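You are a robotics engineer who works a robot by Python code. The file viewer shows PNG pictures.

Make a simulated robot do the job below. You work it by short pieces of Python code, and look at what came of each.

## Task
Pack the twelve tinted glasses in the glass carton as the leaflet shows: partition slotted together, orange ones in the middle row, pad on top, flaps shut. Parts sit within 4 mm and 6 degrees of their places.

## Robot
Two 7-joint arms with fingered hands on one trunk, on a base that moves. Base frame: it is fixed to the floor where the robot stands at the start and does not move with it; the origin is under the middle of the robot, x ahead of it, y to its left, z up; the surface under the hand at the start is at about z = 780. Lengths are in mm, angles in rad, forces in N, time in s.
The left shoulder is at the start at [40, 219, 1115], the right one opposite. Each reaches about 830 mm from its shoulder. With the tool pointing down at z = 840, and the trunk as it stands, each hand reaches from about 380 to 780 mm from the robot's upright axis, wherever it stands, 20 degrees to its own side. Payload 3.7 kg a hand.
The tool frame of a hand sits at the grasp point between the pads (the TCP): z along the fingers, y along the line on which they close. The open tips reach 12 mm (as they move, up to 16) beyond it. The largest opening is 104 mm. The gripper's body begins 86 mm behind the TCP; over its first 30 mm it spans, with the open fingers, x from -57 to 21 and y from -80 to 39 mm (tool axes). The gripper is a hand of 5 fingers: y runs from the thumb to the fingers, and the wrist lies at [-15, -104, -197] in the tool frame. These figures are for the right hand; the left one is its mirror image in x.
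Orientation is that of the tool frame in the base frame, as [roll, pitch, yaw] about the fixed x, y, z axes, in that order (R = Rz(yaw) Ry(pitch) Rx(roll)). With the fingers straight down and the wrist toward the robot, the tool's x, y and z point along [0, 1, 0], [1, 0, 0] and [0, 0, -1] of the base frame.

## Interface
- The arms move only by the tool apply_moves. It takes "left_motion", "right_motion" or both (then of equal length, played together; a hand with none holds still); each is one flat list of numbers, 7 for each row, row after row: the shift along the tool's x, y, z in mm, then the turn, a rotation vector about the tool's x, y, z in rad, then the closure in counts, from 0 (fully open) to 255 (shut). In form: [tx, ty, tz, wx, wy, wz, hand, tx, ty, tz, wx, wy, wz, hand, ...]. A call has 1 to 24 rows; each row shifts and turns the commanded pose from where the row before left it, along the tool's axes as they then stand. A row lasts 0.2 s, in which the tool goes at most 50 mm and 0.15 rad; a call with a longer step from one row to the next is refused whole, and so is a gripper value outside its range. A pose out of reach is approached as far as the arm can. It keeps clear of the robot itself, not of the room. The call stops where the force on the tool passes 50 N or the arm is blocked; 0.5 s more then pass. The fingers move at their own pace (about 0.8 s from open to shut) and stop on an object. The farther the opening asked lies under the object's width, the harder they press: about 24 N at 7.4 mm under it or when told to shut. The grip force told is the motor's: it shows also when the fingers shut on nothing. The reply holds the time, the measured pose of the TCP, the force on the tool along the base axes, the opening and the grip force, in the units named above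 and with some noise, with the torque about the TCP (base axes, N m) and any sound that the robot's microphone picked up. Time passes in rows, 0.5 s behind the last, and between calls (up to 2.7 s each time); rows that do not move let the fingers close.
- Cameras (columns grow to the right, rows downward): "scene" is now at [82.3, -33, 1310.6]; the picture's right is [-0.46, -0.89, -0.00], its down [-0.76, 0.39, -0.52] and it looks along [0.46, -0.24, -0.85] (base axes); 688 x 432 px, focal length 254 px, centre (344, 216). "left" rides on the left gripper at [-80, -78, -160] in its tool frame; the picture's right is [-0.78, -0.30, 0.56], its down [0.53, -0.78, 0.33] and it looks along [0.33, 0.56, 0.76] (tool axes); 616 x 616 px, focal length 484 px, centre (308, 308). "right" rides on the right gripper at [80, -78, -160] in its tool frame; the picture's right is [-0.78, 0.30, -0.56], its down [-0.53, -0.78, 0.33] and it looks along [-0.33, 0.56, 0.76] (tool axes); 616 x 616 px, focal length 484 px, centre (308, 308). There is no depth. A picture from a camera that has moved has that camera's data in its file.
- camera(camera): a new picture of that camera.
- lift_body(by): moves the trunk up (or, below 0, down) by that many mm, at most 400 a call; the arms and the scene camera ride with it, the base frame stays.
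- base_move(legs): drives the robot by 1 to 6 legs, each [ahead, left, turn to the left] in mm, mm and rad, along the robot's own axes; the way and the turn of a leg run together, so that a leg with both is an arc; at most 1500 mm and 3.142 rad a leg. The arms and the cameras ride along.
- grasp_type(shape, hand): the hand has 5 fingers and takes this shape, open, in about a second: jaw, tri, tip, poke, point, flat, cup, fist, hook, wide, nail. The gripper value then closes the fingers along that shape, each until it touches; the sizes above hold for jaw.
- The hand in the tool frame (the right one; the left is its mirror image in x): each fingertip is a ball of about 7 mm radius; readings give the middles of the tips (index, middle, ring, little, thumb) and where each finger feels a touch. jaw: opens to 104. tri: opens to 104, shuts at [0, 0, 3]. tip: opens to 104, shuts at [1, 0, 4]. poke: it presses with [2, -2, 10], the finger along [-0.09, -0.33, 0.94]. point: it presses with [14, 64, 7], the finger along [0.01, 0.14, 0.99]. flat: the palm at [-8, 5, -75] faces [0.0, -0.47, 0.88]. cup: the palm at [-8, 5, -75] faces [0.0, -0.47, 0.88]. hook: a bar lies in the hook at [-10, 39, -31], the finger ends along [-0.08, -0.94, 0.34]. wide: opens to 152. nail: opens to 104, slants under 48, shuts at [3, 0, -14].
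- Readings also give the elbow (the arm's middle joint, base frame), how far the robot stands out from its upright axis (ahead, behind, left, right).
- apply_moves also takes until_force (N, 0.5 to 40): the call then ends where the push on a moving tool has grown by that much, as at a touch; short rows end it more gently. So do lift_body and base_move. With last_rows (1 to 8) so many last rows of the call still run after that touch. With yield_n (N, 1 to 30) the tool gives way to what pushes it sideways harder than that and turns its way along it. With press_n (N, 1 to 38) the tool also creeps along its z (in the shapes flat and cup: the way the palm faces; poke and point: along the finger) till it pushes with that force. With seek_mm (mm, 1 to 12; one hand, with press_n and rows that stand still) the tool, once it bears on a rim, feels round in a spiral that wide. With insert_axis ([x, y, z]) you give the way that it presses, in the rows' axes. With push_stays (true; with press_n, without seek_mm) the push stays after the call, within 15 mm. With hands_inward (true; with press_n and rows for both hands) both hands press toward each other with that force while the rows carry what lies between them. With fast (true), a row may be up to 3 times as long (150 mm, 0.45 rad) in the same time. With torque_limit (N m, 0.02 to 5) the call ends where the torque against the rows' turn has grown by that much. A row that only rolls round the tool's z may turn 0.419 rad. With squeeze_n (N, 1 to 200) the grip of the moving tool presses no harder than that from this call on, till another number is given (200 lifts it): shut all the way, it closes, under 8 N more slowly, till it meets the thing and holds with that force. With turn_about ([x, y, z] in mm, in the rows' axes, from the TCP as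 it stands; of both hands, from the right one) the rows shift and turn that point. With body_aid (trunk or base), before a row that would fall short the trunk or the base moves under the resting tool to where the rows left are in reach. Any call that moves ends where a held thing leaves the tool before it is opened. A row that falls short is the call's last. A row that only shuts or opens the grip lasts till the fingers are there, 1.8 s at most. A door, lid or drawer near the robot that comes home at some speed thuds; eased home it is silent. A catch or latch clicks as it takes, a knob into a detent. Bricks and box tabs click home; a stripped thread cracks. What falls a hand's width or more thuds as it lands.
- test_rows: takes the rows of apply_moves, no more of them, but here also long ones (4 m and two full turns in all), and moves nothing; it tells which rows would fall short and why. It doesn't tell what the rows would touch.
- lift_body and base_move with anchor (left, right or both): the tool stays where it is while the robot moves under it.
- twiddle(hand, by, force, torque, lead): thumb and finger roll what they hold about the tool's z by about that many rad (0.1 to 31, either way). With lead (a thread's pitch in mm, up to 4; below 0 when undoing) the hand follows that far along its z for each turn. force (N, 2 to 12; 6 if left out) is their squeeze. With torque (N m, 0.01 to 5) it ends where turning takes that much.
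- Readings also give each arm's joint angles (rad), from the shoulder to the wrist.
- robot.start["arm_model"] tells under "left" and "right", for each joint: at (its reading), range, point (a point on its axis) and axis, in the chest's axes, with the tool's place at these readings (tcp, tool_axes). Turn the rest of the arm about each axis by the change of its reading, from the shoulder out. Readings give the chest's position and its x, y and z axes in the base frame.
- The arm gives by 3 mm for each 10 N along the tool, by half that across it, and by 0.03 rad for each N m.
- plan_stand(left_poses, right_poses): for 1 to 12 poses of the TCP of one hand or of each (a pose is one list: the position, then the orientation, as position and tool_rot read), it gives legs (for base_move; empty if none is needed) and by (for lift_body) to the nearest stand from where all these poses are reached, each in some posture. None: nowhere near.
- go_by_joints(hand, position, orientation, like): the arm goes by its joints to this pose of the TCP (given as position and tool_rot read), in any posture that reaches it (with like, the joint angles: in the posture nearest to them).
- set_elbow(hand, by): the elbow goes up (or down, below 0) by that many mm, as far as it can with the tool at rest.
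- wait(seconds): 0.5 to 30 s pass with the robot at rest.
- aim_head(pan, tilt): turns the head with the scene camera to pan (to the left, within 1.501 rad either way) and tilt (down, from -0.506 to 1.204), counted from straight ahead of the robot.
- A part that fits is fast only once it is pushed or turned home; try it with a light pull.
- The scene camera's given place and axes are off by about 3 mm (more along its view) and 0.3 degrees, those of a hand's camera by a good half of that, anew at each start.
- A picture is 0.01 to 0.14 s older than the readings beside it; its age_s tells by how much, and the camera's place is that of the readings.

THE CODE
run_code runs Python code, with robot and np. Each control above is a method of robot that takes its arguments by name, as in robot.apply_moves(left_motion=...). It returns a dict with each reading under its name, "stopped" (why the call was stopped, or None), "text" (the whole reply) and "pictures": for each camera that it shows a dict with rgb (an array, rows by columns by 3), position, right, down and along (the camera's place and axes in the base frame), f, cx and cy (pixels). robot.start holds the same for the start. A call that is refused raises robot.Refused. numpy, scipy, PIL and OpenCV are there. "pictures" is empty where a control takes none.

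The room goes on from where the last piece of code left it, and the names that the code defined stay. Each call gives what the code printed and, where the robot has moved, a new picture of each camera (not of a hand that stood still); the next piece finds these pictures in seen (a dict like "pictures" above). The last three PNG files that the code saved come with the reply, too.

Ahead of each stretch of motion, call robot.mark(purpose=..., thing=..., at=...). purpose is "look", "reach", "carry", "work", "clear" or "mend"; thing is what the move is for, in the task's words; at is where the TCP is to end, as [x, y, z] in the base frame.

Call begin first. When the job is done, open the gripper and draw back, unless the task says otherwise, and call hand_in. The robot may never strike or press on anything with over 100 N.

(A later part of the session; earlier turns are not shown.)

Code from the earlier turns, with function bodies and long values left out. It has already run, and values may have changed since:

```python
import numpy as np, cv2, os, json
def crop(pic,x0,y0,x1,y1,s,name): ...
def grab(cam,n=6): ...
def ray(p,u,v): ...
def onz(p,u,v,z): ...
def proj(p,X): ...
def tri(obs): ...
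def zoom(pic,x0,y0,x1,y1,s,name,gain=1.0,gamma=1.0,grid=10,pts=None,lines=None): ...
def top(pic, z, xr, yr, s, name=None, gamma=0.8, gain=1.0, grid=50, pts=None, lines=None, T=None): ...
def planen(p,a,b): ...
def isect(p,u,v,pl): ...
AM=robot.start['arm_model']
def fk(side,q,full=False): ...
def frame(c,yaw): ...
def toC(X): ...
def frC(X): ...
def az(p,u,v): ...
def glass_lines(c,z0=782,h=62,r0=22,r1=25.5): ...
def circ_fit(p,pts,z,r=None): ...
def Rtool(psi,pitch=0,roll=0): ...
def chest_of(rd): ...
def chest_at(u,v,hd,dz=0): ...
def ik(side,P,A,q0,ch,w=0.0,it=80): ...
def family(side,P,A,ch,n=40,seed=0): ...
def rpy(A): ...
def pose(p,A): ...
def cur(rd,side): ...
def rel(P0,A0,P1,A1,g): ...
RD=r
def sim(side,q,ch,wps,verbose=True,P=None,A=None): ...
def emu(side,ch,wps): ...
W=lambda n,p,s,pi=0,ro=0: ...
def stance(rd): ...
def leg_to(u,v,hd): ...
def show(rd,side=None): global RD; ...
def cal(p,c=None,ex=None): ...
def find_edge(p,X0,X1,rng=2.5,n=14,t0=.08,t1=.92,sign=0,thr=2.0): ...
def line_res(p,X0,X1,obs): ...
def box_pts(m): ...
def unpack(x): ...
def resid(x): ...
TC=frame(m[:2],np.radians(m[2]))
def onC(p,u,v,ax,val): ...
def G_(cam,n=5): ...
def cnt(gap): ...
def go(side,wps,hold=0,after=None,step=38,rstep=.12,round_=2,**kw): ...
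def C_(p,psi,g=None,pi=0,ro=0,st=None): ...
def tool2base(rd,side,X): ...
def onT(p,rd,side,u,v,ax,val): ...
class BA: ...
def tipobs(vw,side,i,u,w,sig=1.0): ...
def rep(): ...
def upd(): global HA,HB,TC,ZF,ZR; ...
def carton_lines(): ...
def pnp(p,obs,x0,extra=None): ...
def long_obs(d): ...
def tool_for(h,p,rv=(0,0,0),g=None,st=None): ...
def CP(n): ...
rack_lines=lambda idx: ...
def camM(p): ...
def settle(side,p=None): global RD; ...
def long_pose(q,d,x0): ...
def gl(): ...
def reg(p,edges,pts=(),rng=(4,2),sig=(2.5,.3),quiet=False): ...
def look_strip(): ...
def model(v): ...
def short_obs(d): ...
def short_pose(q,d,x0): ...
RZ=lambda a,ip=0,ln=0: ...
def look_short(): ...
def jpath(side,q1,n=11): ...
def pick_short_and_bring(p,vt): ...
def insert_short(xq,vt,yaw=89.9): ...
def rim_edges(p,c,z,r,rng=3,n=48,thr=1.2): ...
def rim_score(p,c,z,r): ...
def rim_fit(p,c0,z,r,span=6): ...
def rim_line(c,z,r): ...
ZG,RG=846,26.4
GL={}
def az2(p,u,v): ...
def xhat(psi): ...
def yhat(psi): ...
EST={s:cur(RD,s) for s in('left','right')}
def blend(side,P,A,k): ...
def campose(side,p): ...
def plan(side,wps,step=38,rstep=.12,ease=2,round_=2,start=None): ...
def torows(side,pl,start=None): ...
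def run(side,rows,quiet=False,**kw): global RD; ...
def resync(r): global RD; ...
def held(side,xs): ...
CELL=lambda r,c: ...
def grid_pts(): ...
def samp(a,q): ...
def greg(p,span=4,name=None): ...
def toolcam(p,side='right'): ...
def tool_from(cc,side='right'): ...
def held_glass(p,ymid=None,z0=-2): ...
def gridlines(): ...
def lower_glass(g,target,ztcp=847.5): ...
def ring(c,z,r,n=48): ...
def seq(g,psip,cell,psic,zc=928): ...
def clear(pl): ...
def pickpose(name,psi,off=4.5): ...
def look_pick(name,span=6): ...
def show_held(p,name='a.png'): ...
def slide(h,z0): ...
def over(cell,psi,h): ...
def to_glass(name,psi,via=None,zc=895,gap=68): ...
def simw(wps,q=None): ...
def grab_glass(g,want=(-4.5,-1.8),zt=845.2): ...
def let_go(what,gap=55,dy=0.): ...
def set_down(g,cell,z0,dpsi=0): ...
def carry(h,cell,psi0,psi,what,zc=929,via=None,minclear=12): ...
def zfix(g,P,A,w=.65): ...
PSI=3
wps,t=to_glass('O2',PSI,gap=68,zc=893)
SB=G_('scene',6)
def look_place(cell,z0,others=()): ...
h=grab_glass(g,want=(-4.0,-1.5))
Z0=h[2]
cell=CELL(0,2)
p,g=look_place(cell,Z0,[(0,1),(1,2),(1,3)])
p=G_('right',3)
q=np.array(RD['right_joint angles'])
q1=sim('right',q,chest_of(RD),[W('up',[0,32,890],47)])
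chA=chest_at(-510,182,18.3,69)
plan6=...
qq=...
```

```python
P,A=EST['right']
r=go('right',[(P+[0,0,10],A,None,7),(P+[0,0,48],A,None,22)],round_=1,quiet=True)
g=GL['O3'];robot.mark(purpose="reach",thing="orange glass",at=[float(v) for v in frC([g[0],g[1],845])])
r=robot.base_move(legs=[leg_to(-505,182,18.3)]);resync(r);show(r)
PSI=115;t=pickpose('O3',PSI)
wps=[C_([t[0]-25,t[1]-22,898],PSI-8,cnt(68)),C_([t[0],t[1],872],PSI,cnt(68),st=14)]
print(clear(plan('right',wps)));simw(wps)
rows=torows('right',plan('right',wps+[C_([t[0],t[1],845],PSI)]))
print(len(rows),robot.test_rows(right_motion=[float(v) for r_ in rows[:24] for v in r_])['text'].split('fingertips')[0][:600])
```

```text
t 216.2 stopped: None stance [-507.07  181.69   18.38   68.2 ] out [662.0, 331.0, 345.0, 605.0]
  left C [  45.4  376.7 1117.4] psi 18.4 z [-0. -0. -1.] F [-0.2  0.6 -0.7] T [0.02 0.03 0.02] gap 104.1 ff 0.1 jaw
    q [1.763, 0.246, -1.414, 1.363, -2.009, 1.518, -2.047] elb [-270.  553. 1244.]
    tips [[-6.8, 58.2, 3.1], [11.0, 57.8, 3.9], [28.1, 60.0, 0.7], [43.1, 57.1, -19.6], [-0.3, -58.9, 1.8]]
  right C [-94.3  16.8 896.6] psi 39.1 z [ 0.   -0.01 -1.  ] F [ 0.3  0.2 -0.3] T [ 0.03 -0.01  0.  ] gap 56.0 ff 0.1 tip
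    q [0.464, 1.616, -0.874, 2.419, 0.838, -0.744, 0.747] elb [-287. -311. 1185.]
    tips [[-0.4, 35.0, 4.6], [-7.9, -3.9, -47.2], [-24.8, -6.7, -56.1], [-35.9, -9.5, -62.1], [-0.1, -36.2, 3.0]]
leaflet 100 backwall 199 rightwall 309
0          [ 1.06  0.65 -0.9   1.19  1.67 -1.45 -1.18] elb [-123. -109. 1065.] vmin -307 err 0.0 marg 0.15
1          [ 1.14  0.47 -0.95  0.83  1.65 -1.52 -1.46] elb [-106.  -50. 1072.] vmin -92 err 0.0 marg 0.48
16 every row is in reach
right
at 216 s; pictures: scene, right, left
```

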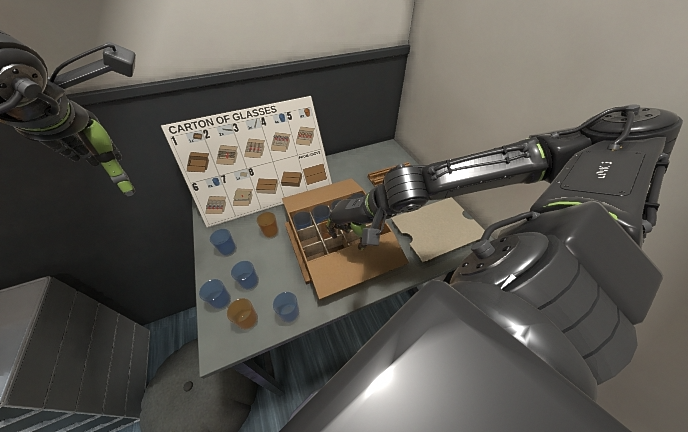

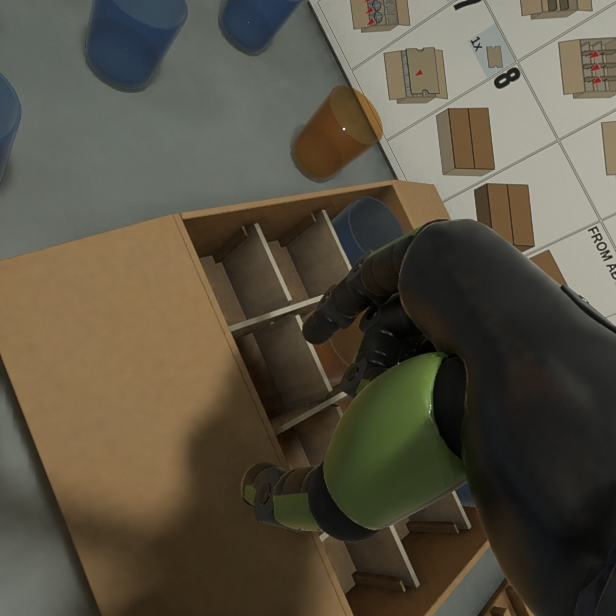

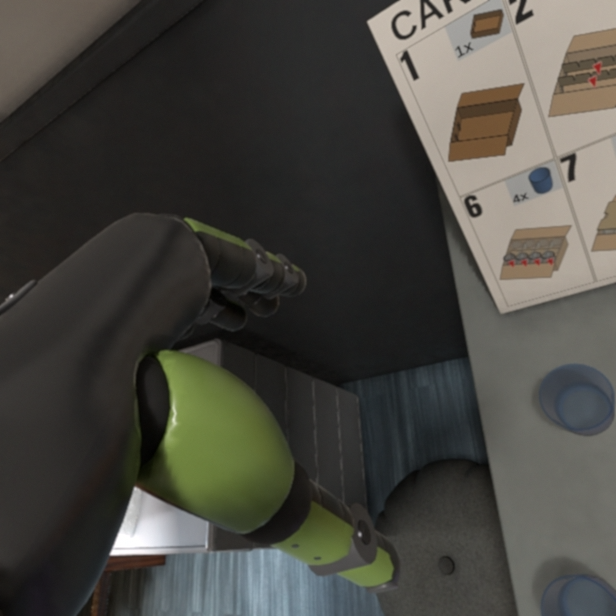

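```python
SP=G_('scene',8)
robot.mark(purpose="reach",thing="orange glass",at=[float(v) for v in frC([t[0],t[1],845])])
r=go('right',wps,hold=1)
p,g=look_pick('O3')
```

```text
t 219.4 stopped: None stance [-502.92  182.35   18.37   68.4 ] out [662.0, 330.0, 346.0, 424.0]
  right C [ 96.  177.3 869.8] psi 115.0 z [-0. -0. -1.] F [-0.3  0.4  0.8] T [-0.01 -0.01  0.  ] gap 68.0 ff 0.0 tip
    q [1.127, 0.473, -0.923, 0.859, 1.637, -1.531, -1.443] elb [-107.  -55. 1070.]
    tips [[-0.8, 41.6, 3.7], [-7.9, -3.9, -47.2], [-24.8, -6.7, -56.1], [-35.9, -9.5, -62.1], [0.3, -42.1, 3.4]]
  >> right joints allow a turn about the tool's z of: [4.014, -0.349]
    est [ 94.9 178.1 871.4]
rim [ 99.8 180.5] score 4.73 was [ 98.6 180.2] tool by cam [ 95.8 176.3 869.9] est [ 94.9 178.1 871.4]
glass in tool [-5.5  2.1 23.8]
at 219 s; pictures: scene, right, a.png
```

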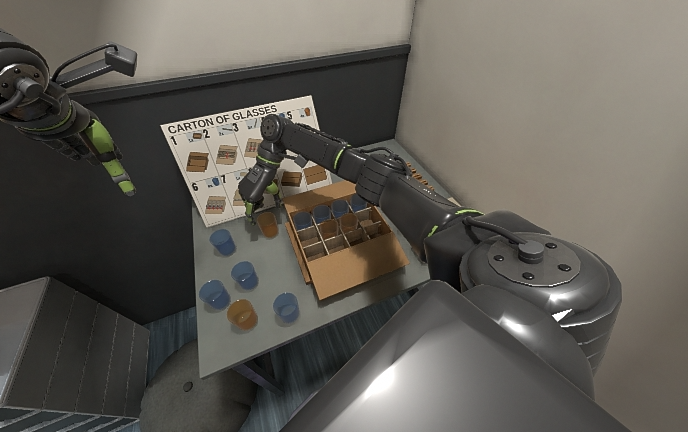

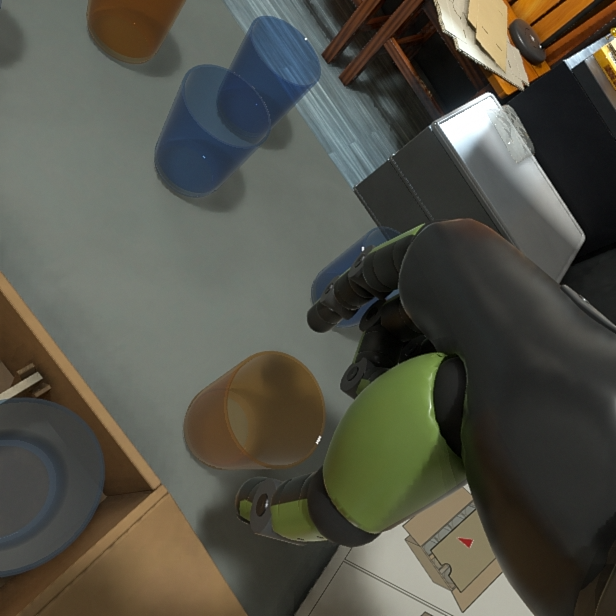

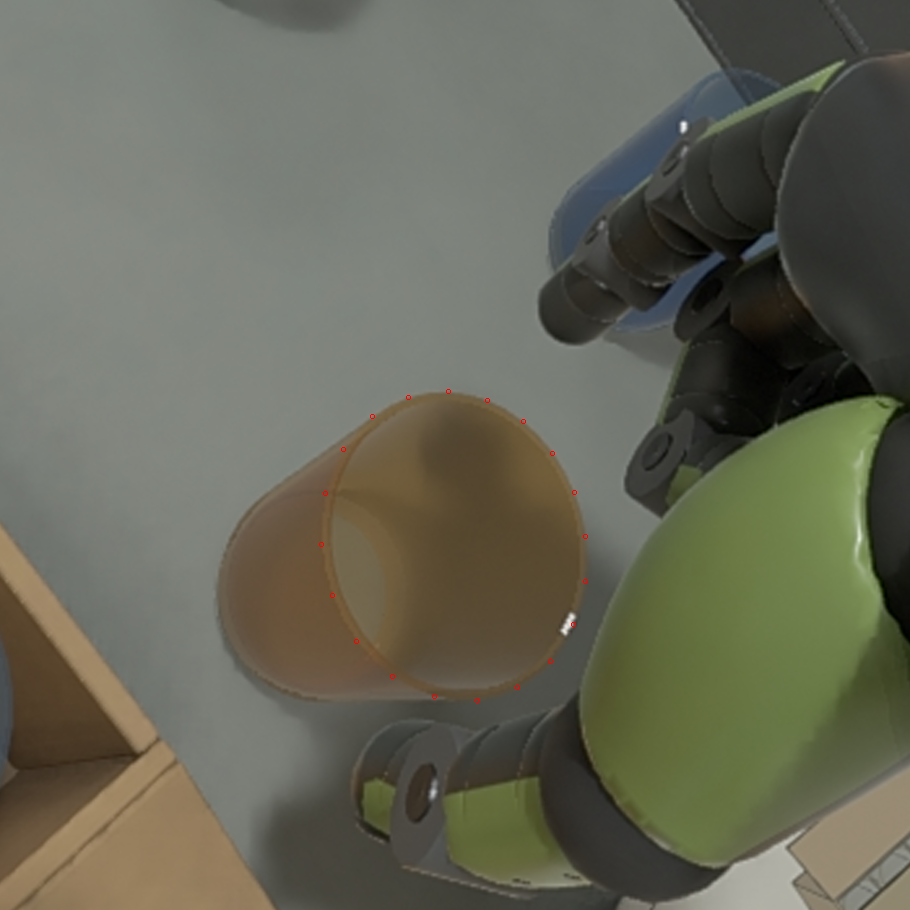

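```python
h=grab_glass(g,want=(-4.8,-1.5));Z0=h[2]
cell=CELL(0,3);OFF=np.array([2.3,-.3])
r=carry(h,cell,PSI,143,'orange glass to the middle row',zc=926)
p,g=look_place(cell,Z0,[(0,2),(0,1),(1,2),(1,3)])
```

```text
down [ 95.3 181.6 845.4] [-0.1, 0.4, -0.1] None
shut 45.5 7.9 [0.2, 29.3, 4.2] [0.0, -31.9, 2.4] [[-1.9, 23.6, 3.0], None, None, None, [-2.6, -27.0, 2.2]] [0.12, -0.26, 0.1]
z0 -0.7 held [-5.9  0.  -0.7] 4.7
leaflet 91 backwall 199 rightwall 370
0          [ 1.14  0.48 -0.91  0.88  1.63 -1.54 -1.42] elb [-102.  -52. 1072.] vmin -52 err 0.0 marg 0.46
1          [ 1.18  0.51 -0.9   0.96  1.66 -1.6  -1.35] elb [ -99.  -62. 1085.] vmin -62 err 0.0 marg 0.40
2          [ 1.06  0.75 -0.88  1.33  1.79 -1.84 -1.59] elb [-127. -138. 1074.] vmin -138 err 0.0 marg 0.17
3          [ 1.02  0.79 -0.88  1.38  1.8  -1.83 -1.6 ] elb [-134. -150. 1070.] vmin -150 err 0.0 marg 0.18
t 225.4 stopped: None stance [-503.62  181.64   18.37   68.5 ] out [663.0, 330.0, 345.0, 512.0]
  right C [  1.2  81.8 918.1] psi 143.1 z [-0.  0. -1.] F [-0.6  0.3 -1.2] T [-0.02 -0.03 -0.03] gap 45.3 ff 7.5 tip
    q [1.042, 0.796, -0.908, 1.382, 1.817, -1.819, -1.607] elb [-136. -154. 1075.]
    tips [[0.2, 29.3, 4.2], [-7.7, -3.4, -57.4], [-24.7, -5.3, -64.9], [-36.5, -4.9, -70.0], [0.0, -31.9, 2.4]]
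  >> left_mean force: [0.31, -0.11, -0.04]
  >> right_mean force: [-0.14, 0.2, -0.62]
  >> right_touch: [[-0.8, 24.7, 4.0], -, -, -, [-2.4, -26.9, 3.4]]
  >> right joints allow a turn about the tool's z of: [4.189, -1.571]
    est [ -0.6  82.9 918.8]
greg n 141 score 0.51 e [-3.12  0.4  -0.69  0.03 -0.02  0.26]
tool by grid [ -2.8  82.7 917.3] est [ -0.6  82.9 918.8] held [-6.3  0.  -0.7] glass [  0.9  87.8 918. ] -> [  1.   87.4 918.7] cell [ 0.   88.35] tilt [-0.  0. -1.]
   (0, 2) [-0.2  1. ] 4.7
   (0, 1) [-0.5  1. ] 1.6
   (1, 2) [-0.5  1.2] 2.8
   (1, 3) [-4.  2.] 3.8
at 225 s; pictures: scene, right, a.png
```

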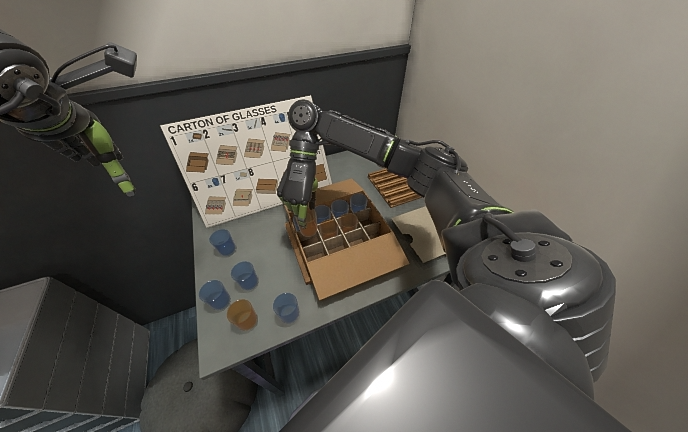

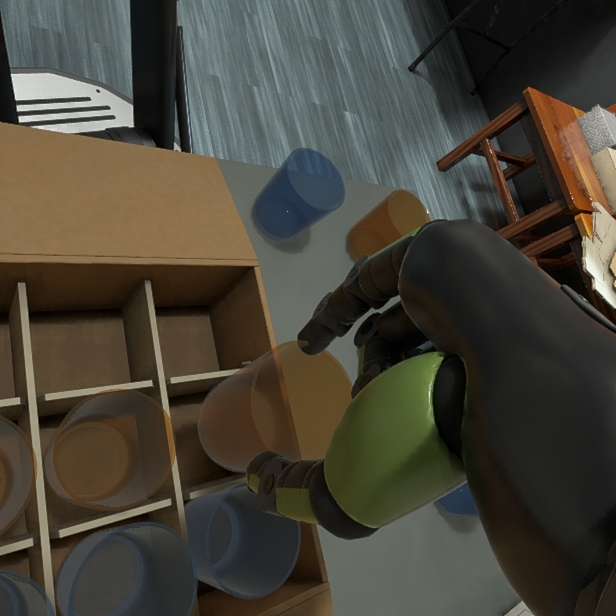

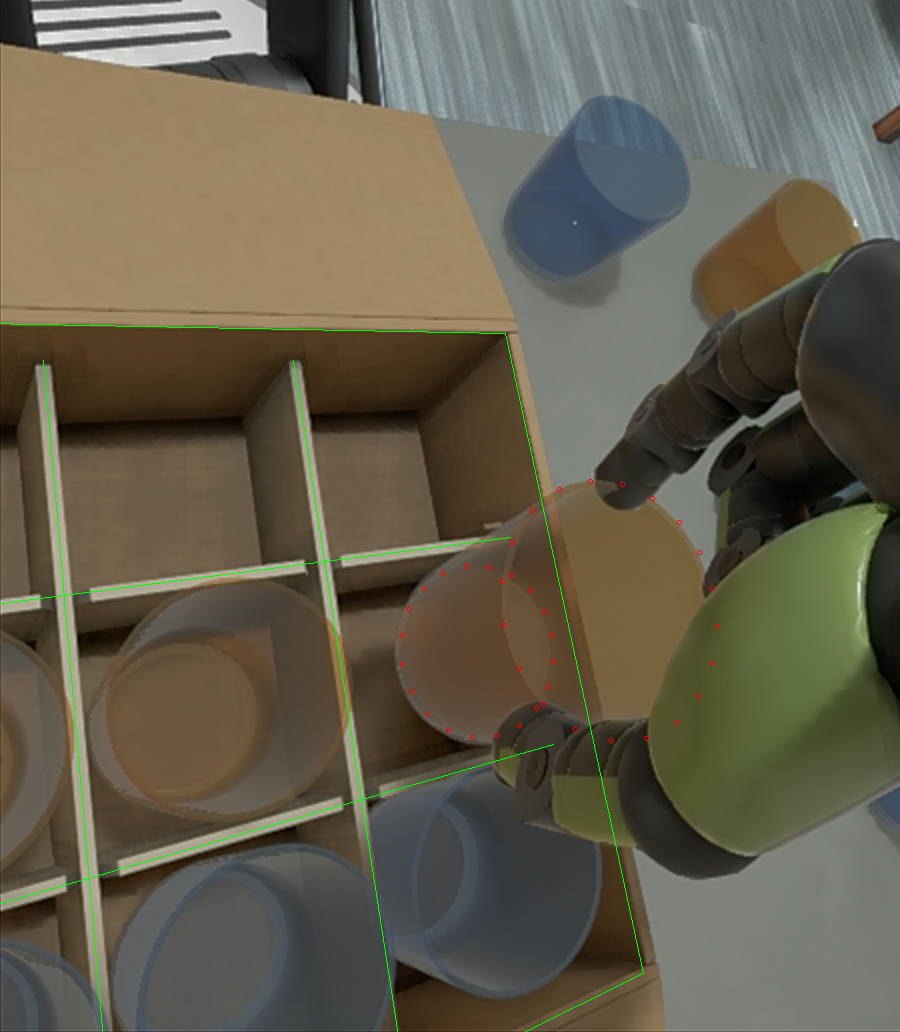

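```python
PICS=[p];cc=greg(p,5)
def rim_fit3(c,c0,zs=(846,847,848,849,850,851)):
    return [(z,)+tuple(np.round(np.r_[rim_fit(c,c0,z,RG,4)[0]-c0,rim_fit(c,c0,z,RG,4)[1]],2)) for z in zs]
for rc in ((0,2),(1,3)): print(rc,[tuple(float(v) for v in x) for x in rim_fit3(cc,CELL(*rc)+[-1.5,0] if rc==(1,3) else CELL(*rc),(847,849,851))])
f,_=rim_fit(cc,CELL(1,3),849,RG,5)
zoom(cc,150,456,350,616,5,'a.png',gamma=.65,grid=0,lines=gridlines(),pts=np.r_[ring(f,849,RG,24),ring(f,787,21.3,24)])
zoom(cc,150,456,350,616,5,'b.png',gamma=.65,grid=0)
```

```text
greg n 141 score 0.51 e [-3.12  0.4  -0.69  0.03 -0.02  0.26]
(0, 2) [(847.0, -0.5, 1.5, 4.75), (849.0, -0.25, 1.0, 4.71), (851.0, -0.5, 0.5, 4.63)]
(1, 3) [(847.0, -2.25, 3.0, 3.92), (849.0, -2.5, 2.0, 3.8), (851.0, -2.5, -0.25, 3.64)]
at 225 s; pictures: a.png, b.png
```

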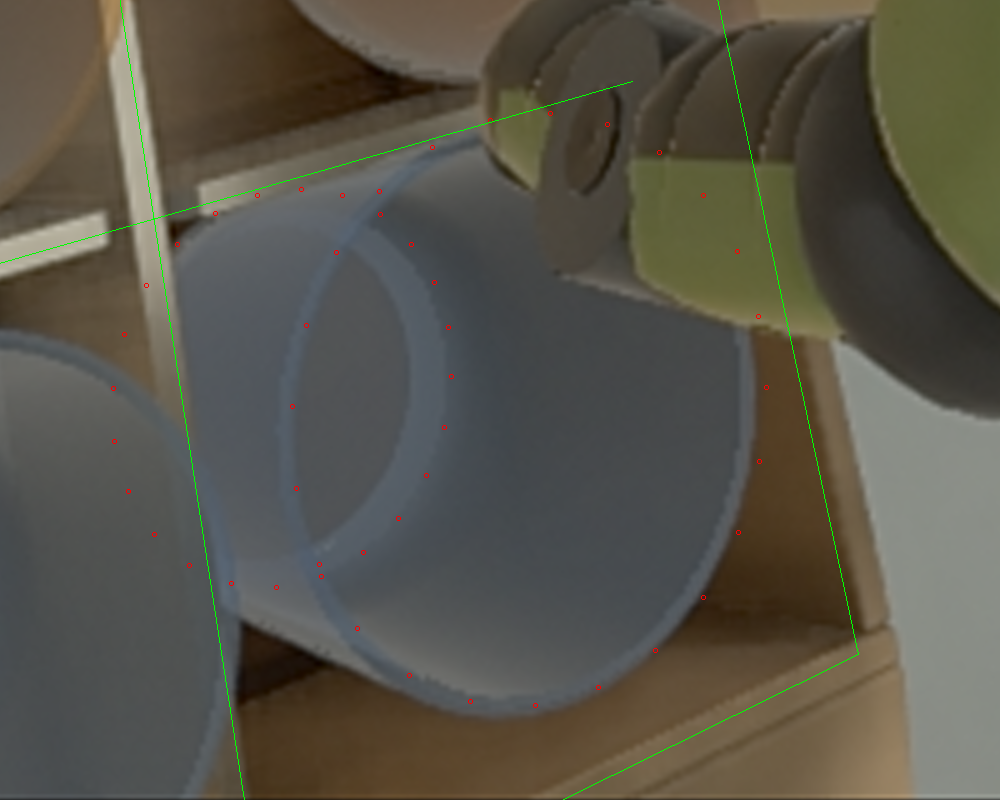

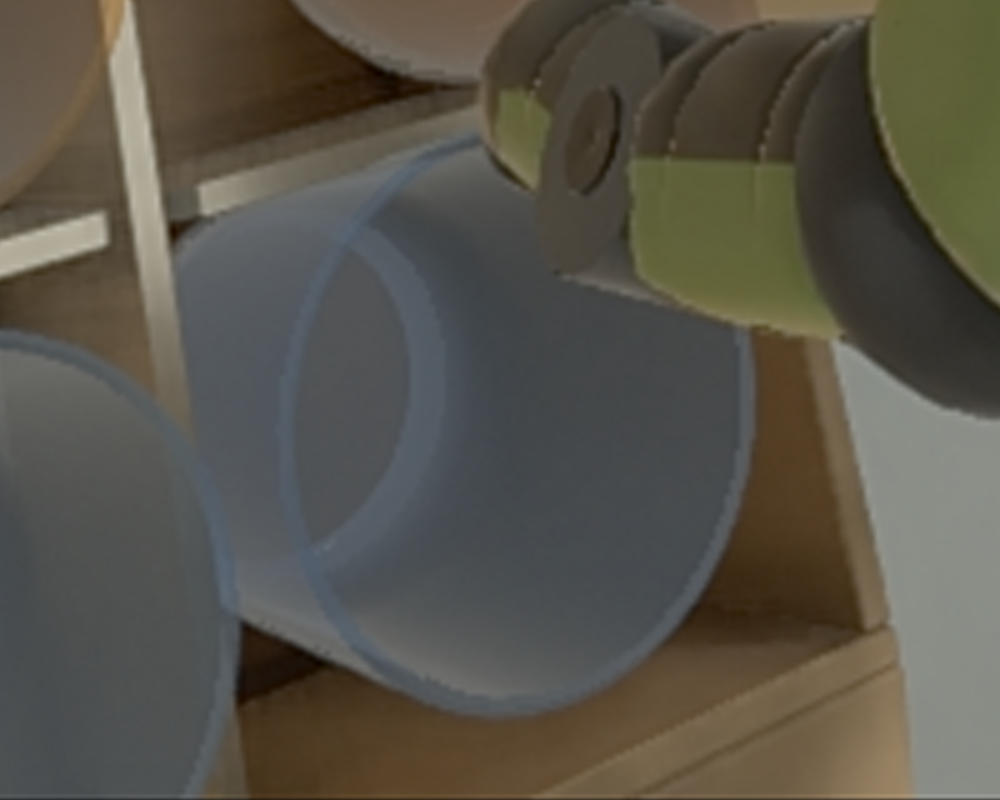

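```python
r=set_down(g,cell+[-.2,-.6],Z0);r=let_go('orange glass in the middle row',54)
p=G_('right',3);PICS.append(p);zoom(p,100,220,420,540,2.5,'b.png',gamma=.75,grid=0)
for n in ('O4','B8','B6','B7','B4'): print(n,GL[n].round(),{k:round(float(np.linalg.norm(GL[k]-GL[n]))) for k in ('O4','B8','B6','B7','B4') if k!=n})
def finger_room(name,psi,others,gap=68):
    c=GL[name];pts=[c+s*yhat(psi) for s in (gap/2+7,gap/2+14,-gap/2-7,-gap/2-14)]
    return min(np.linalg.norm(q-GL[k])-RG-7 for q in pts for k in others)
print([(s,round(finger_room('O4',s,['B8','B6','B7']))) for s in range(50,150,10)])
```

```text
mid [ -0.7  84.1 861.1] [0.0, 0.7, -0.4]
low [ -2.6  83.  849.3] aim z 847.5 [-0.6  0.2 -0.1] [[-0.4, 24.2, 4.0], None, None, None, [-2.1, -26.7, 3.5]] None
open 54.4 [-0.5, 33.8, 4.2] [0.7, -34.9, 3.4] None [-0.7, -0.5, 0.1]
O4 [-136.  284.] {'B8': 96, 'B6': 98, 'B7': 90, 'B4': 225}
B8 [-159.  191.] {'O4': 96, 'B6': 140, 'B7': 174, 'B4': 272}
B6 [-40. 264.] {'O4': 98, 'B8': 140, 'B7': 76, 'B4': 134}
B7 [-64. 337.] {'O4': 90, 'B8': 174, 'B6': 76, 'B4': 154}
B4 [ 88. 306.] {'O4': 225, 'B8': 272, 'B6': 134, 'B7': 154}
[(50, 11), (60, 16), (70, 15), (80, 15), (90, 17), (100, 22), (110, 29), (120, 36), (130, 34), (140, 27)]
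at 230 s; pictures: scene, right, b.png
```

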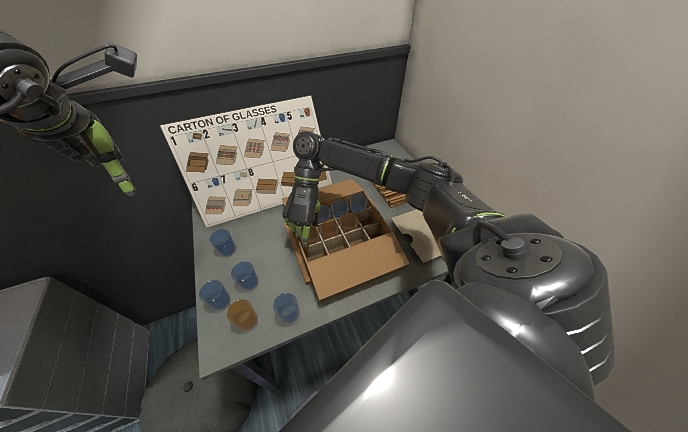

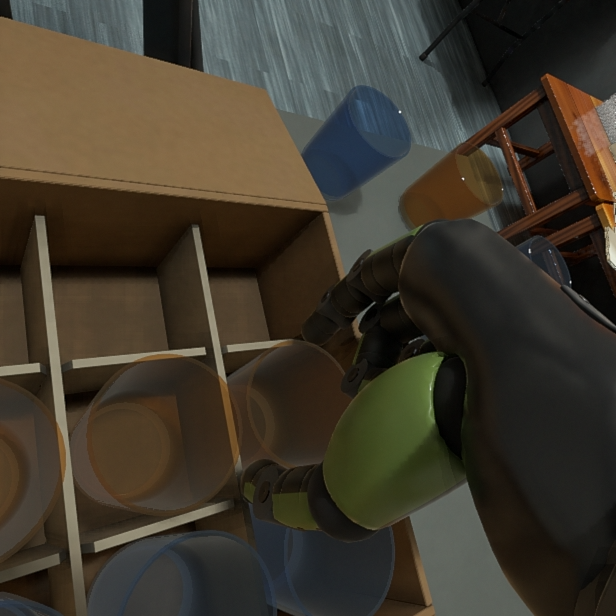

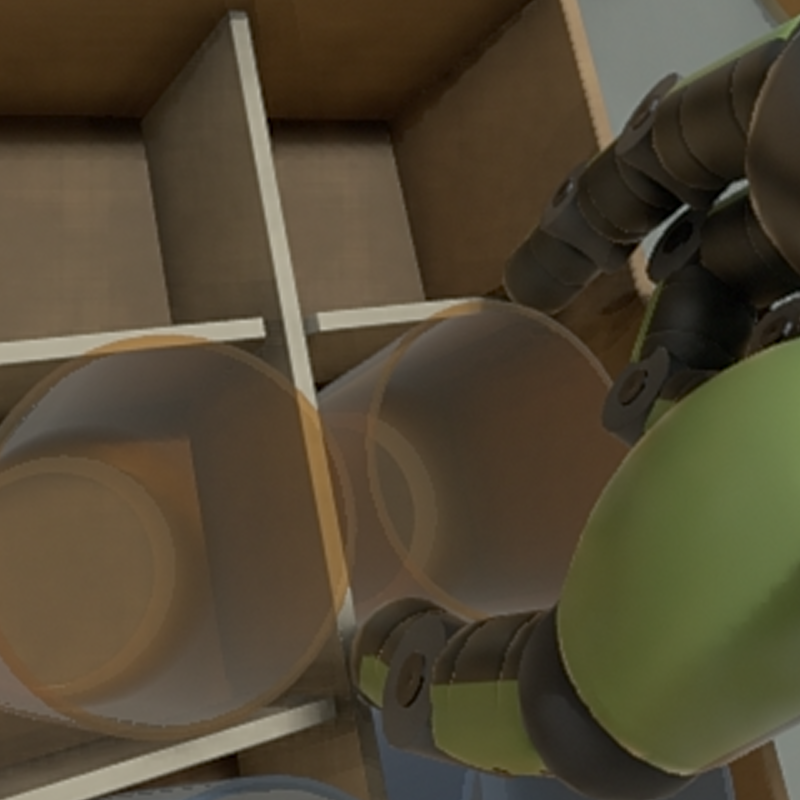

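```python
def check(wps):
    rows=torows('right',plan('right',wps));s=robot.test_rows(right_motion=[float(v) for r_ in rows[:24] for v in r_])['text'].split('\n')[0]
    print(len(rows),s[:400])
    if not s.startswith('every row'): raise RuntimeError('reach')
PSI=105;wps,t=to_glass('O4',PSI,gap=68,zc=893);simw(wps);check(wps+[C_([t[0],t[1],845],PSI)])
robot.mark(purpose="reach",thing="orange glass",at=[float(v) for v in frC([t[0],t[1],845])])
r=go('right',wps,hold=1)
p,g=look_pick('O4')
```

```text
0          [ 0.94  0.76 -0.93  1.31  1.74 -1.73 -1.71] elb [-142. -146. 1051.] vmin -146 err 0.0 marg 0.27
1          [ 0.98  0.78 -0.91  1.35  1.77 -1.77 -1.67] elb [-139. -149. 1060.] vmin -149 err 0.0 marg 0.24
2          [ 0.87  0.57 -1.02  1.97  1.28 -1.27 -0.36] elb [-143.  -93. 1011.] vmin -151 err 0.0 marg 0.29
3          [ 0.83  0.57 -1.04  1.95  1.25 -1.23 -0.39] elb [-150.  -95. 1003.] vmin -95 err 0.0 marg 0.55
14 every row is in reach
t 232.9 stopped: None stance [-503.99  182.08   18.37   67.  ] out [662.0, 331.0, 346.0, 451.0]
  right C [-142.   281.6  872.3] psi 104.9 z [ 0. -0. -1.] F [-0.4 -0.5  0.3] T [-0.03  0.01  0.02] gap 65.4 ff 0.1 tip
    q [0.831, 0.574, -1.04, 1.96, 1.251, -1.239, -0.377] elb [-152.  -98. 1003.]
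    tips [[-0.5, 41.4, 4.0], [-8.0, -3.3, -47.4], [-25.1, -6.6, -55.9], [-36.5, -7.4, -60.7], [0.6, -42.1, 3.8]]
  >> right joints allow a turn about the tool's z of: [1.571, -2.967]
    est [-140.8  282.6  872.1]
rim [-138.5  288.1] score 4.74 was [-136.   284.1] tool by cam [-142.8  281.9  870.6] est [-140.8  282.6  872.1]
glass in tool [-5.8  5.  24.6]
at 233 s; pictures: scene, right, a.png
```

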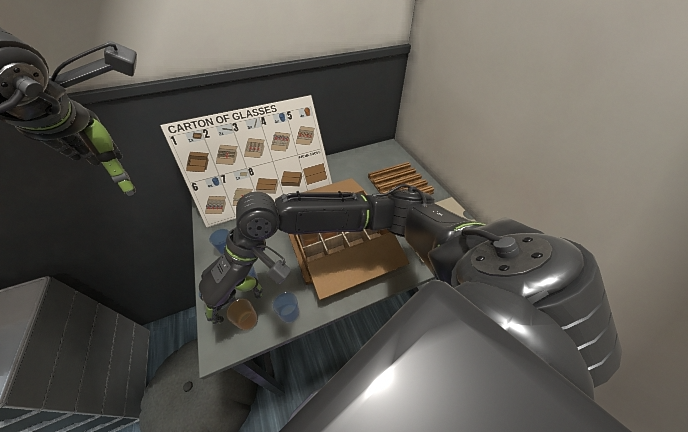

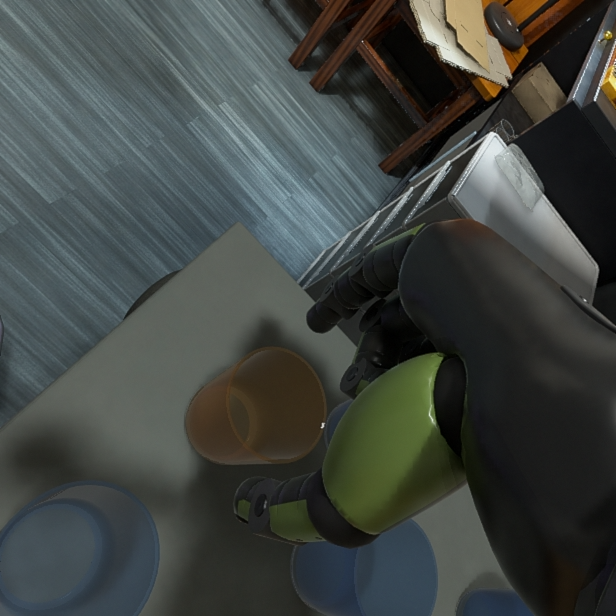

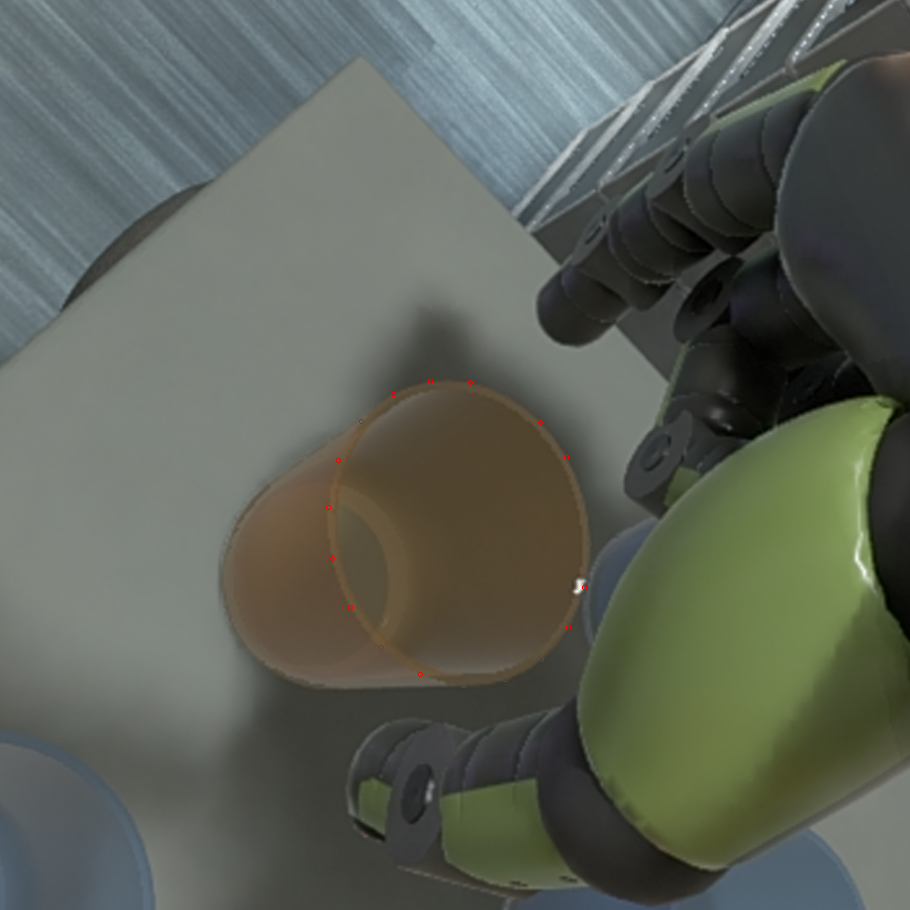

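```python
h=grab_glass(g,want=(-4.8,-1.5));Z0=h[2]
cell=CELL(0,0)
r=carry(h,cell,PSI,37,'orange glass to the middle row',zc=930)
p,g=look_place(cell,Z0,[(0,1),(0,2),(0,3),(1,0),(1,1),(1,2),(1,3)]);PICS.append(p)
```

```text
down [-142.3  288.2  843.9] [-0.3, -0.4, -0.5] None
shut 46.5 7.7 [0.2, 29.8, 4.3] [-0.4, -32.1, 3.5] [[1.2, 23.9, 2.5], None, None, None, [-0.4, -27.0, 1.2]] [-0.09, 0.41, 0.12]
z0 -1.5 held [-4.3 -2.3 -1.5] 4.5
leaflet 203 backwall 348 rightwall 209
0          [ 0.86  0.55 -1.03  1.96  1.26 -1.26 -0.36] elb [-145.  -88. 1006.] vmin -90 err 0.0 marg 0.56
1          [ 0.92  0.57 -0.98  2.01  1.31 -1.33 -0.26] elb [-134.  -89. 1023.] vmin -89 err 0.0 marg 0.50
2          [ 0.45  1.72 -0.74  2.03  1.56 -0.61  0.01] elb [-300. -312. 1218.] vmin -312 err 0.0 marg 0.31
3          [ 0.43  1.72 -0.77  2.    1.54 -0.57  0.04] elb [-301. -312. 1219.] vmin -312 err 0.0 marg 0.51
t 239.8 stopped: None stance [-503.79  180.19   18.37   67.8 ] out [662.0, 330.0, 345.0, 601.0]
  right C [  3.6 -84.4 918.9] psi 37.3 z [ 0. -0. -1.] F [ 0.5  0.2 -0.6] T [ 0.02 -0.01  0.01] gap 44.8 ff 8.1 tip
    q [0.447, 1.719, -0.771, 2.007, 1.527, -0.578, 0.04] elb [-301. -317. 1218.]
    tips [[0.2, 29.8, 4.3], [-7.4, -1.7, -59.5], [-25.2, -3.6, -65.2], [-37.2, -5.9, -69.9], [1.0, -31.9, 3.1]]
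  >> left_mean force: [-0.21, 0.38, -0.05]
  >> right_mean force: [0.15, -0.08, -0.39]
  >> right_touch: [[0.4, 23.9, 3.6], -, -, -, [-0.1, -26.0, 2.1]]
  >> right joints allow a turn about the tool's z of: [2.618, -3.142]
    est [  2.1 -83.5 919. ]
greg n 234 score 0.51 e [-1.13  0.41  1.88  0.01 -0.01 -0.07]
tool by grid [  0.6 -83.5 920.9] est [  2.1 -83.5 919. ] held [-4.3 -1.1 -1.5] glass [  2.3 -87.6 922.4] -> [  2.9 -87.7 921.1] cell [  0.   -87.75] tilt [-0. -0. -1.]
   (0, 1) [-0.8  1.5] 4.1
   (0, 2) [0.8 0.5] 4.3
   (0, 3) [ 1.  -1.5] 4.2
   (1, 0) [ 2.8 -4.5] 2.5
   (1, 1) [1.5 1.5] 4.7
   (1, 2) [1. 1.] 4.6
   (1, 3) [-1.  3.] 4.9
at 240 s; pictures: scene, right, a.png
```

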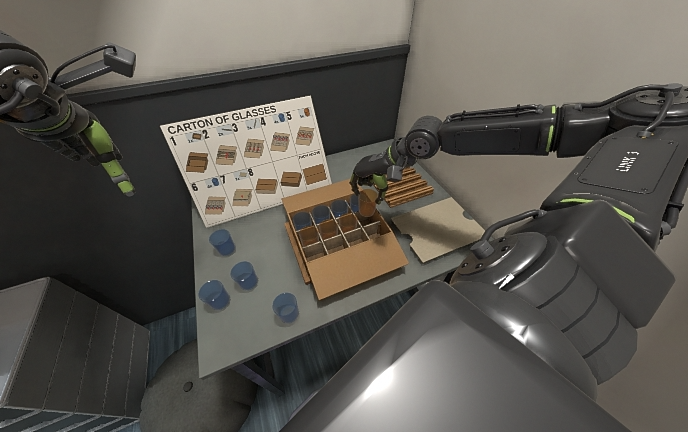

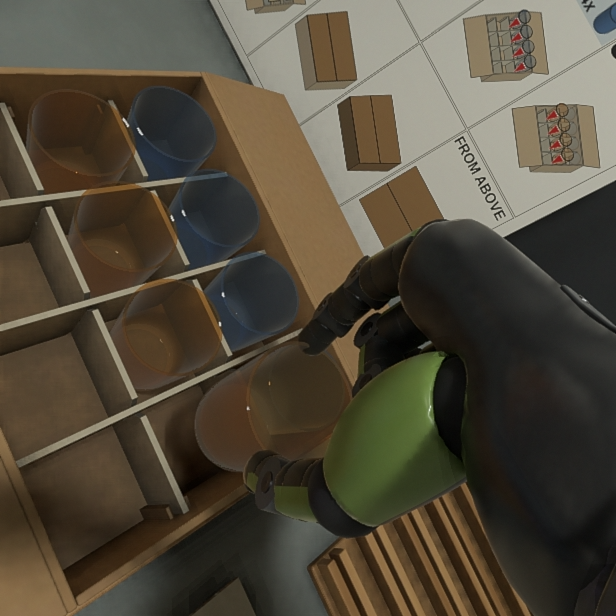

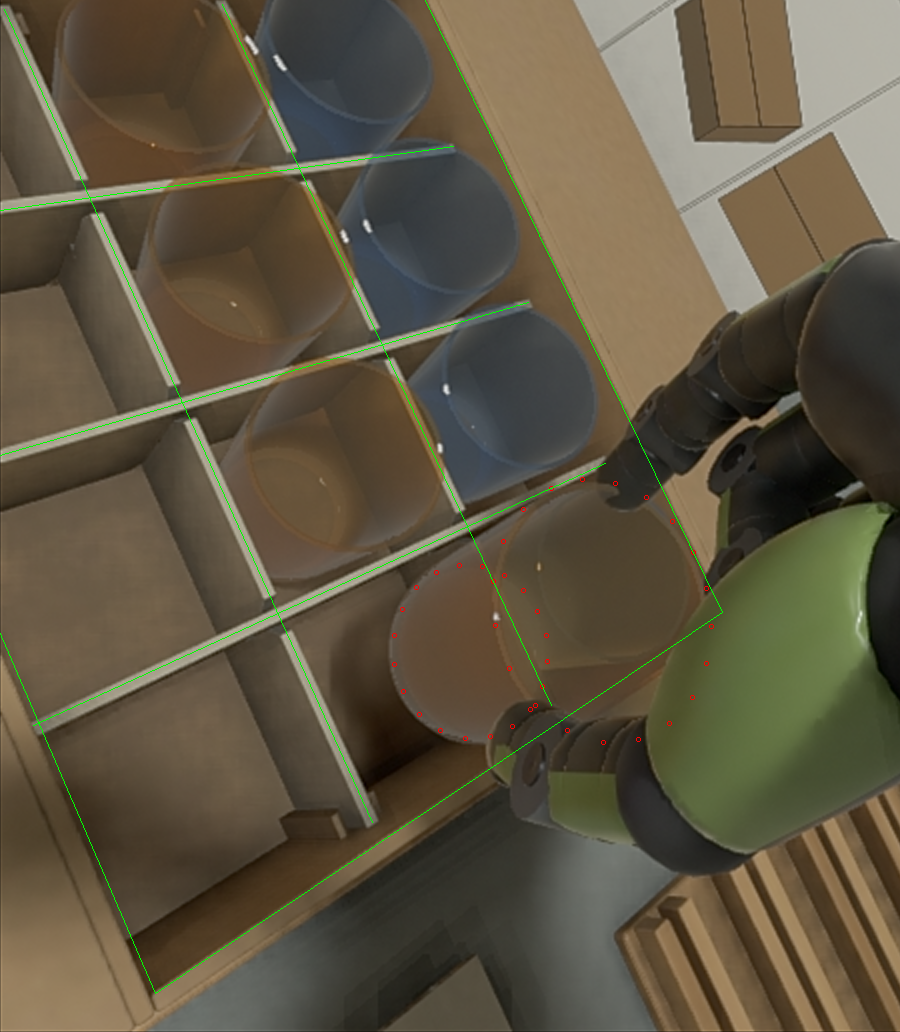

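```python
r=set_down(g,cell+[-.2,.3],Z0);r=let_go('orange glass in the middle row',54)
p=G_('right',3);PICS.append(p);zoom(p,100,220,420,540,2.5,'b.png',gamma=.75,grid=0)
c=cal(PICS[0]);print('B8',rim_fit(c,GL['B8'],ZG,RG,7),GL['B8'])
def pickpose(name,psi,off=None): return GL[name]+(OFFX if off is None else off)*xhat(psi)
OFFX=-5.0
PSI=125;wps,t=to_glass('B8',PSI,gap=68,zc=895);simw(wps);check(wps+[C_([t[0],t[1],845],PSI)])
```

```text
mid [ -0.3 -83.1 861. ] [0.4, 0.4, 0.4]
t 242.9 stopped: stopped in row 5 (right hand): the force on the tool changed by as much as was asked; the commanded pose now lies on the row's line, as far along as the tool got stance [-504.13  180.44   18.37   67.8 ] out [662.0, 331.0, 345.0, 600.0]
  right C [ -0.4 -82.4 848.7] psi 37.4 z [ 0. -0. -1.] F [0.5 1.  1.3] T [-0.01  0.02 -0.01] gap 44.9 ff 8.0 tip
    q [0.365, 1.607, -0.857, 1.941, 1.326, -0.457, 0.119] elb [-285. -310. 1182.]
    tips [[0.2, 29.8, 4.3], [-7.4, -1.7, -59.5], [-25.2, -3.6, -65.2], [-37.2, -5.9, -69.9], [1.5, -32.5, 2.6]]
  >> right_touch: [[-0.5, 24.2, 3.8], -, -, -, [-0.1, -26.3, 3.4]]
  >> right joints allow a turn about the tool's z of: [0.0, 0.0]
  >> stopped in row 5 (right hand): the force on the tool changed by as much as was asked; the commanded pose now lies on the row's line, as far along as the tool got
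    est [ -0.4 -82.4 848.7]
low [ -0.4 -82.4 848.7] aim z 846.7 [0.5 1.  1.3] [[-0.5, 24.2, 3.8], None, None, None, [-0.1, -26.3, 3.4]] stopped in row 5 (right hand): the force on the tool changed by as much as was asked; the commanded pose now lies on the row's line, as far along as the tool got
open 54.2 [-0.4, 34.4, 4.1] [-0.4, -34.9, 3.3] None [-0.2, -0.1, 0.2]
B8 (array([-158.19,  194.25]), np.float64(4.934342312084614)) [-159.44  191.25]
0          [ 0.37  1.62 -0.85  1.95  1.35 -0.47  0.11] elb [-287. -311. 1187.] vmin -311 err 0.0 marg 0.56
1          [ 0.4   1.67 -0.82  1.98  1.42 -0.51  0.08] elb [-293. -313. 1202.] vmin -313 err 0.0 marg 0.53
2          [ 0.8   0.78 -0.94  2.04  1.58 -1.38 -0.81] elb [-162. -158. 1025.] vmin -313 err 0.0 marg 0.39
3          [ 0.76  0.77 -0.96  2.02  1.55 -1.35 -0.85] elb [-168. -159. 1017.] vmin -159 err 0.0 marg 0.48
20 every row is in reach
at 244 s; pictures: scene, right, b.png
```

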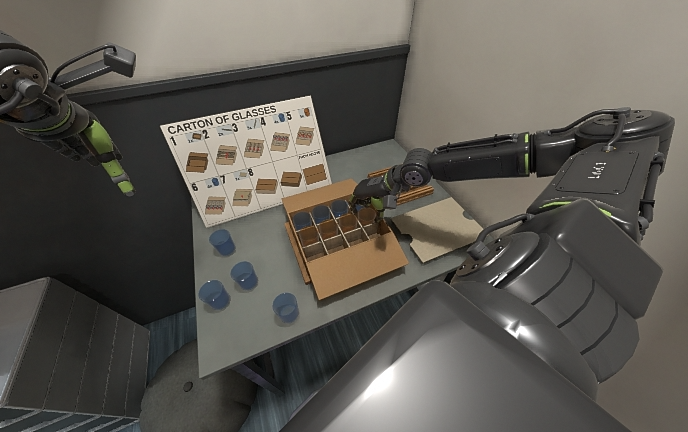

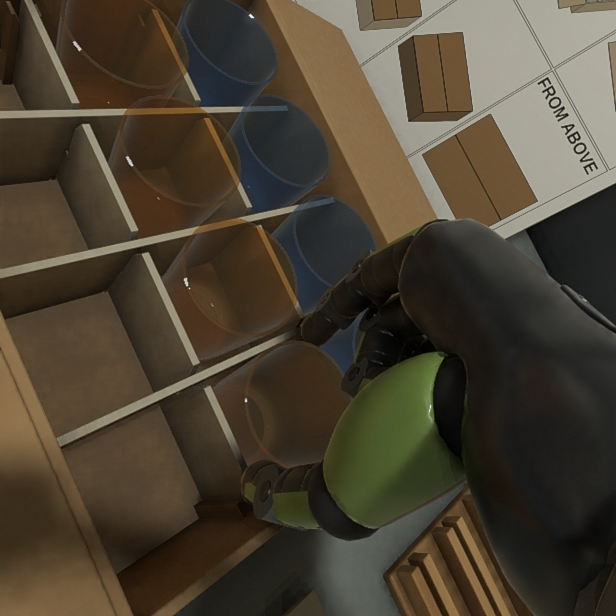

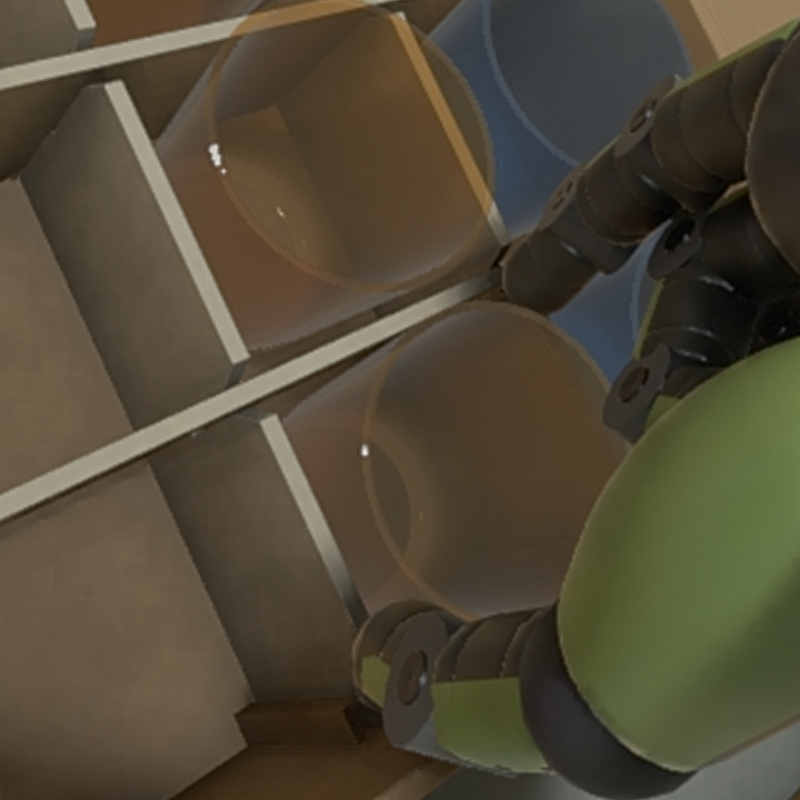

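```python
GL['B8']=np.array([-159.5,194.])
GL['B6']=GL['B6']+[-1,2.5];GL['B7']=GL['B7']+[-1,3.5]
PSI=55;wps,t=to_glass('B6',PSI,gap=68,zc=895);simw(wps);check(wps+[C_([t[0],t[1],845],PSI)])
robot.mark(purpose="reach",thing="blue glass",at=[float(v) for v in frC([t[0],t[1],845])])
r=go('right',wps,hold=1)
p,g=look_pick('B6');c=cal(p)
for n in ('B7','B4'): print(n,rim_fit(c,GL[n],ZG,RG,7),GL[n])
```

```text
0          [ 0.37  1.62 -0.85  1.95  1.35 -0.47  0.11] elb [-287. -311. 1187.] vmin -311 err 0.0 marg 0.56
1          [ 0.4   1.67 -0.82  1.98  1.42 -0.51  0.08] elb [-293. -313. 1202.] vmin -313 err 0.0 marg 0.53
2          [ 0.83  0.59 -0.95  1.95  0.78 -1.31  0.43] elb [-149. -104. 1007.] vmin -312 err 0.0 marg 0.39
3          [ 0.79  0.59 -0.97  1.93  0.74 -1.26  0.42] elb [-156. -106.  998.] vmin -106 err 0.0 marg 0.57
17 every row is in reach
t 248.0 stopped: None stance [-503.65  181.83   18.38   70.1 ] out [662.0, 329.0, 346.0, 460.0]
  right C [-36.7 261.7 874. ] psi 54.5 z [-0.01  0.   -1.  ] F [-1.1  0.   0.2] T [-0.01 -0.    0.02] gap 68.9 ff 0.0 tip
    q [0.792, 0.6, -0.967, 1.936, 0.745, -1.262, 0.429] elb [-155. -110. 1000.]
    tips [[-0.5, 41.1, 4.3], [-8.8, -2.9, -46.8], [-25.1, -7.0, -56.4], [-36.2, -7.6, -62.3], [0.2, -41.8, 2.7]]
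  >> right joints allow a turn about the tool's z of: [1.222, -3.142]
    est [-36.6 263.3 872.5]
rim [-40.4 268.3] score 4.36 was [-40.7 266.8] tool by cam [-35.4 262.5 872.9] est [-36.6 263.3 872.5]
glass in tool [ 7.3  1.9 26.9]
B7 (array([-63.52, 340.36]), np.float64(4.733381879317419)) [-64.52 340.11]
B4 (array([ 83.6, 298.3]), np.float64(2.2352086754365)) [ 87.6  306.05]
at 248 s; pictures: scene, right, a.png
```

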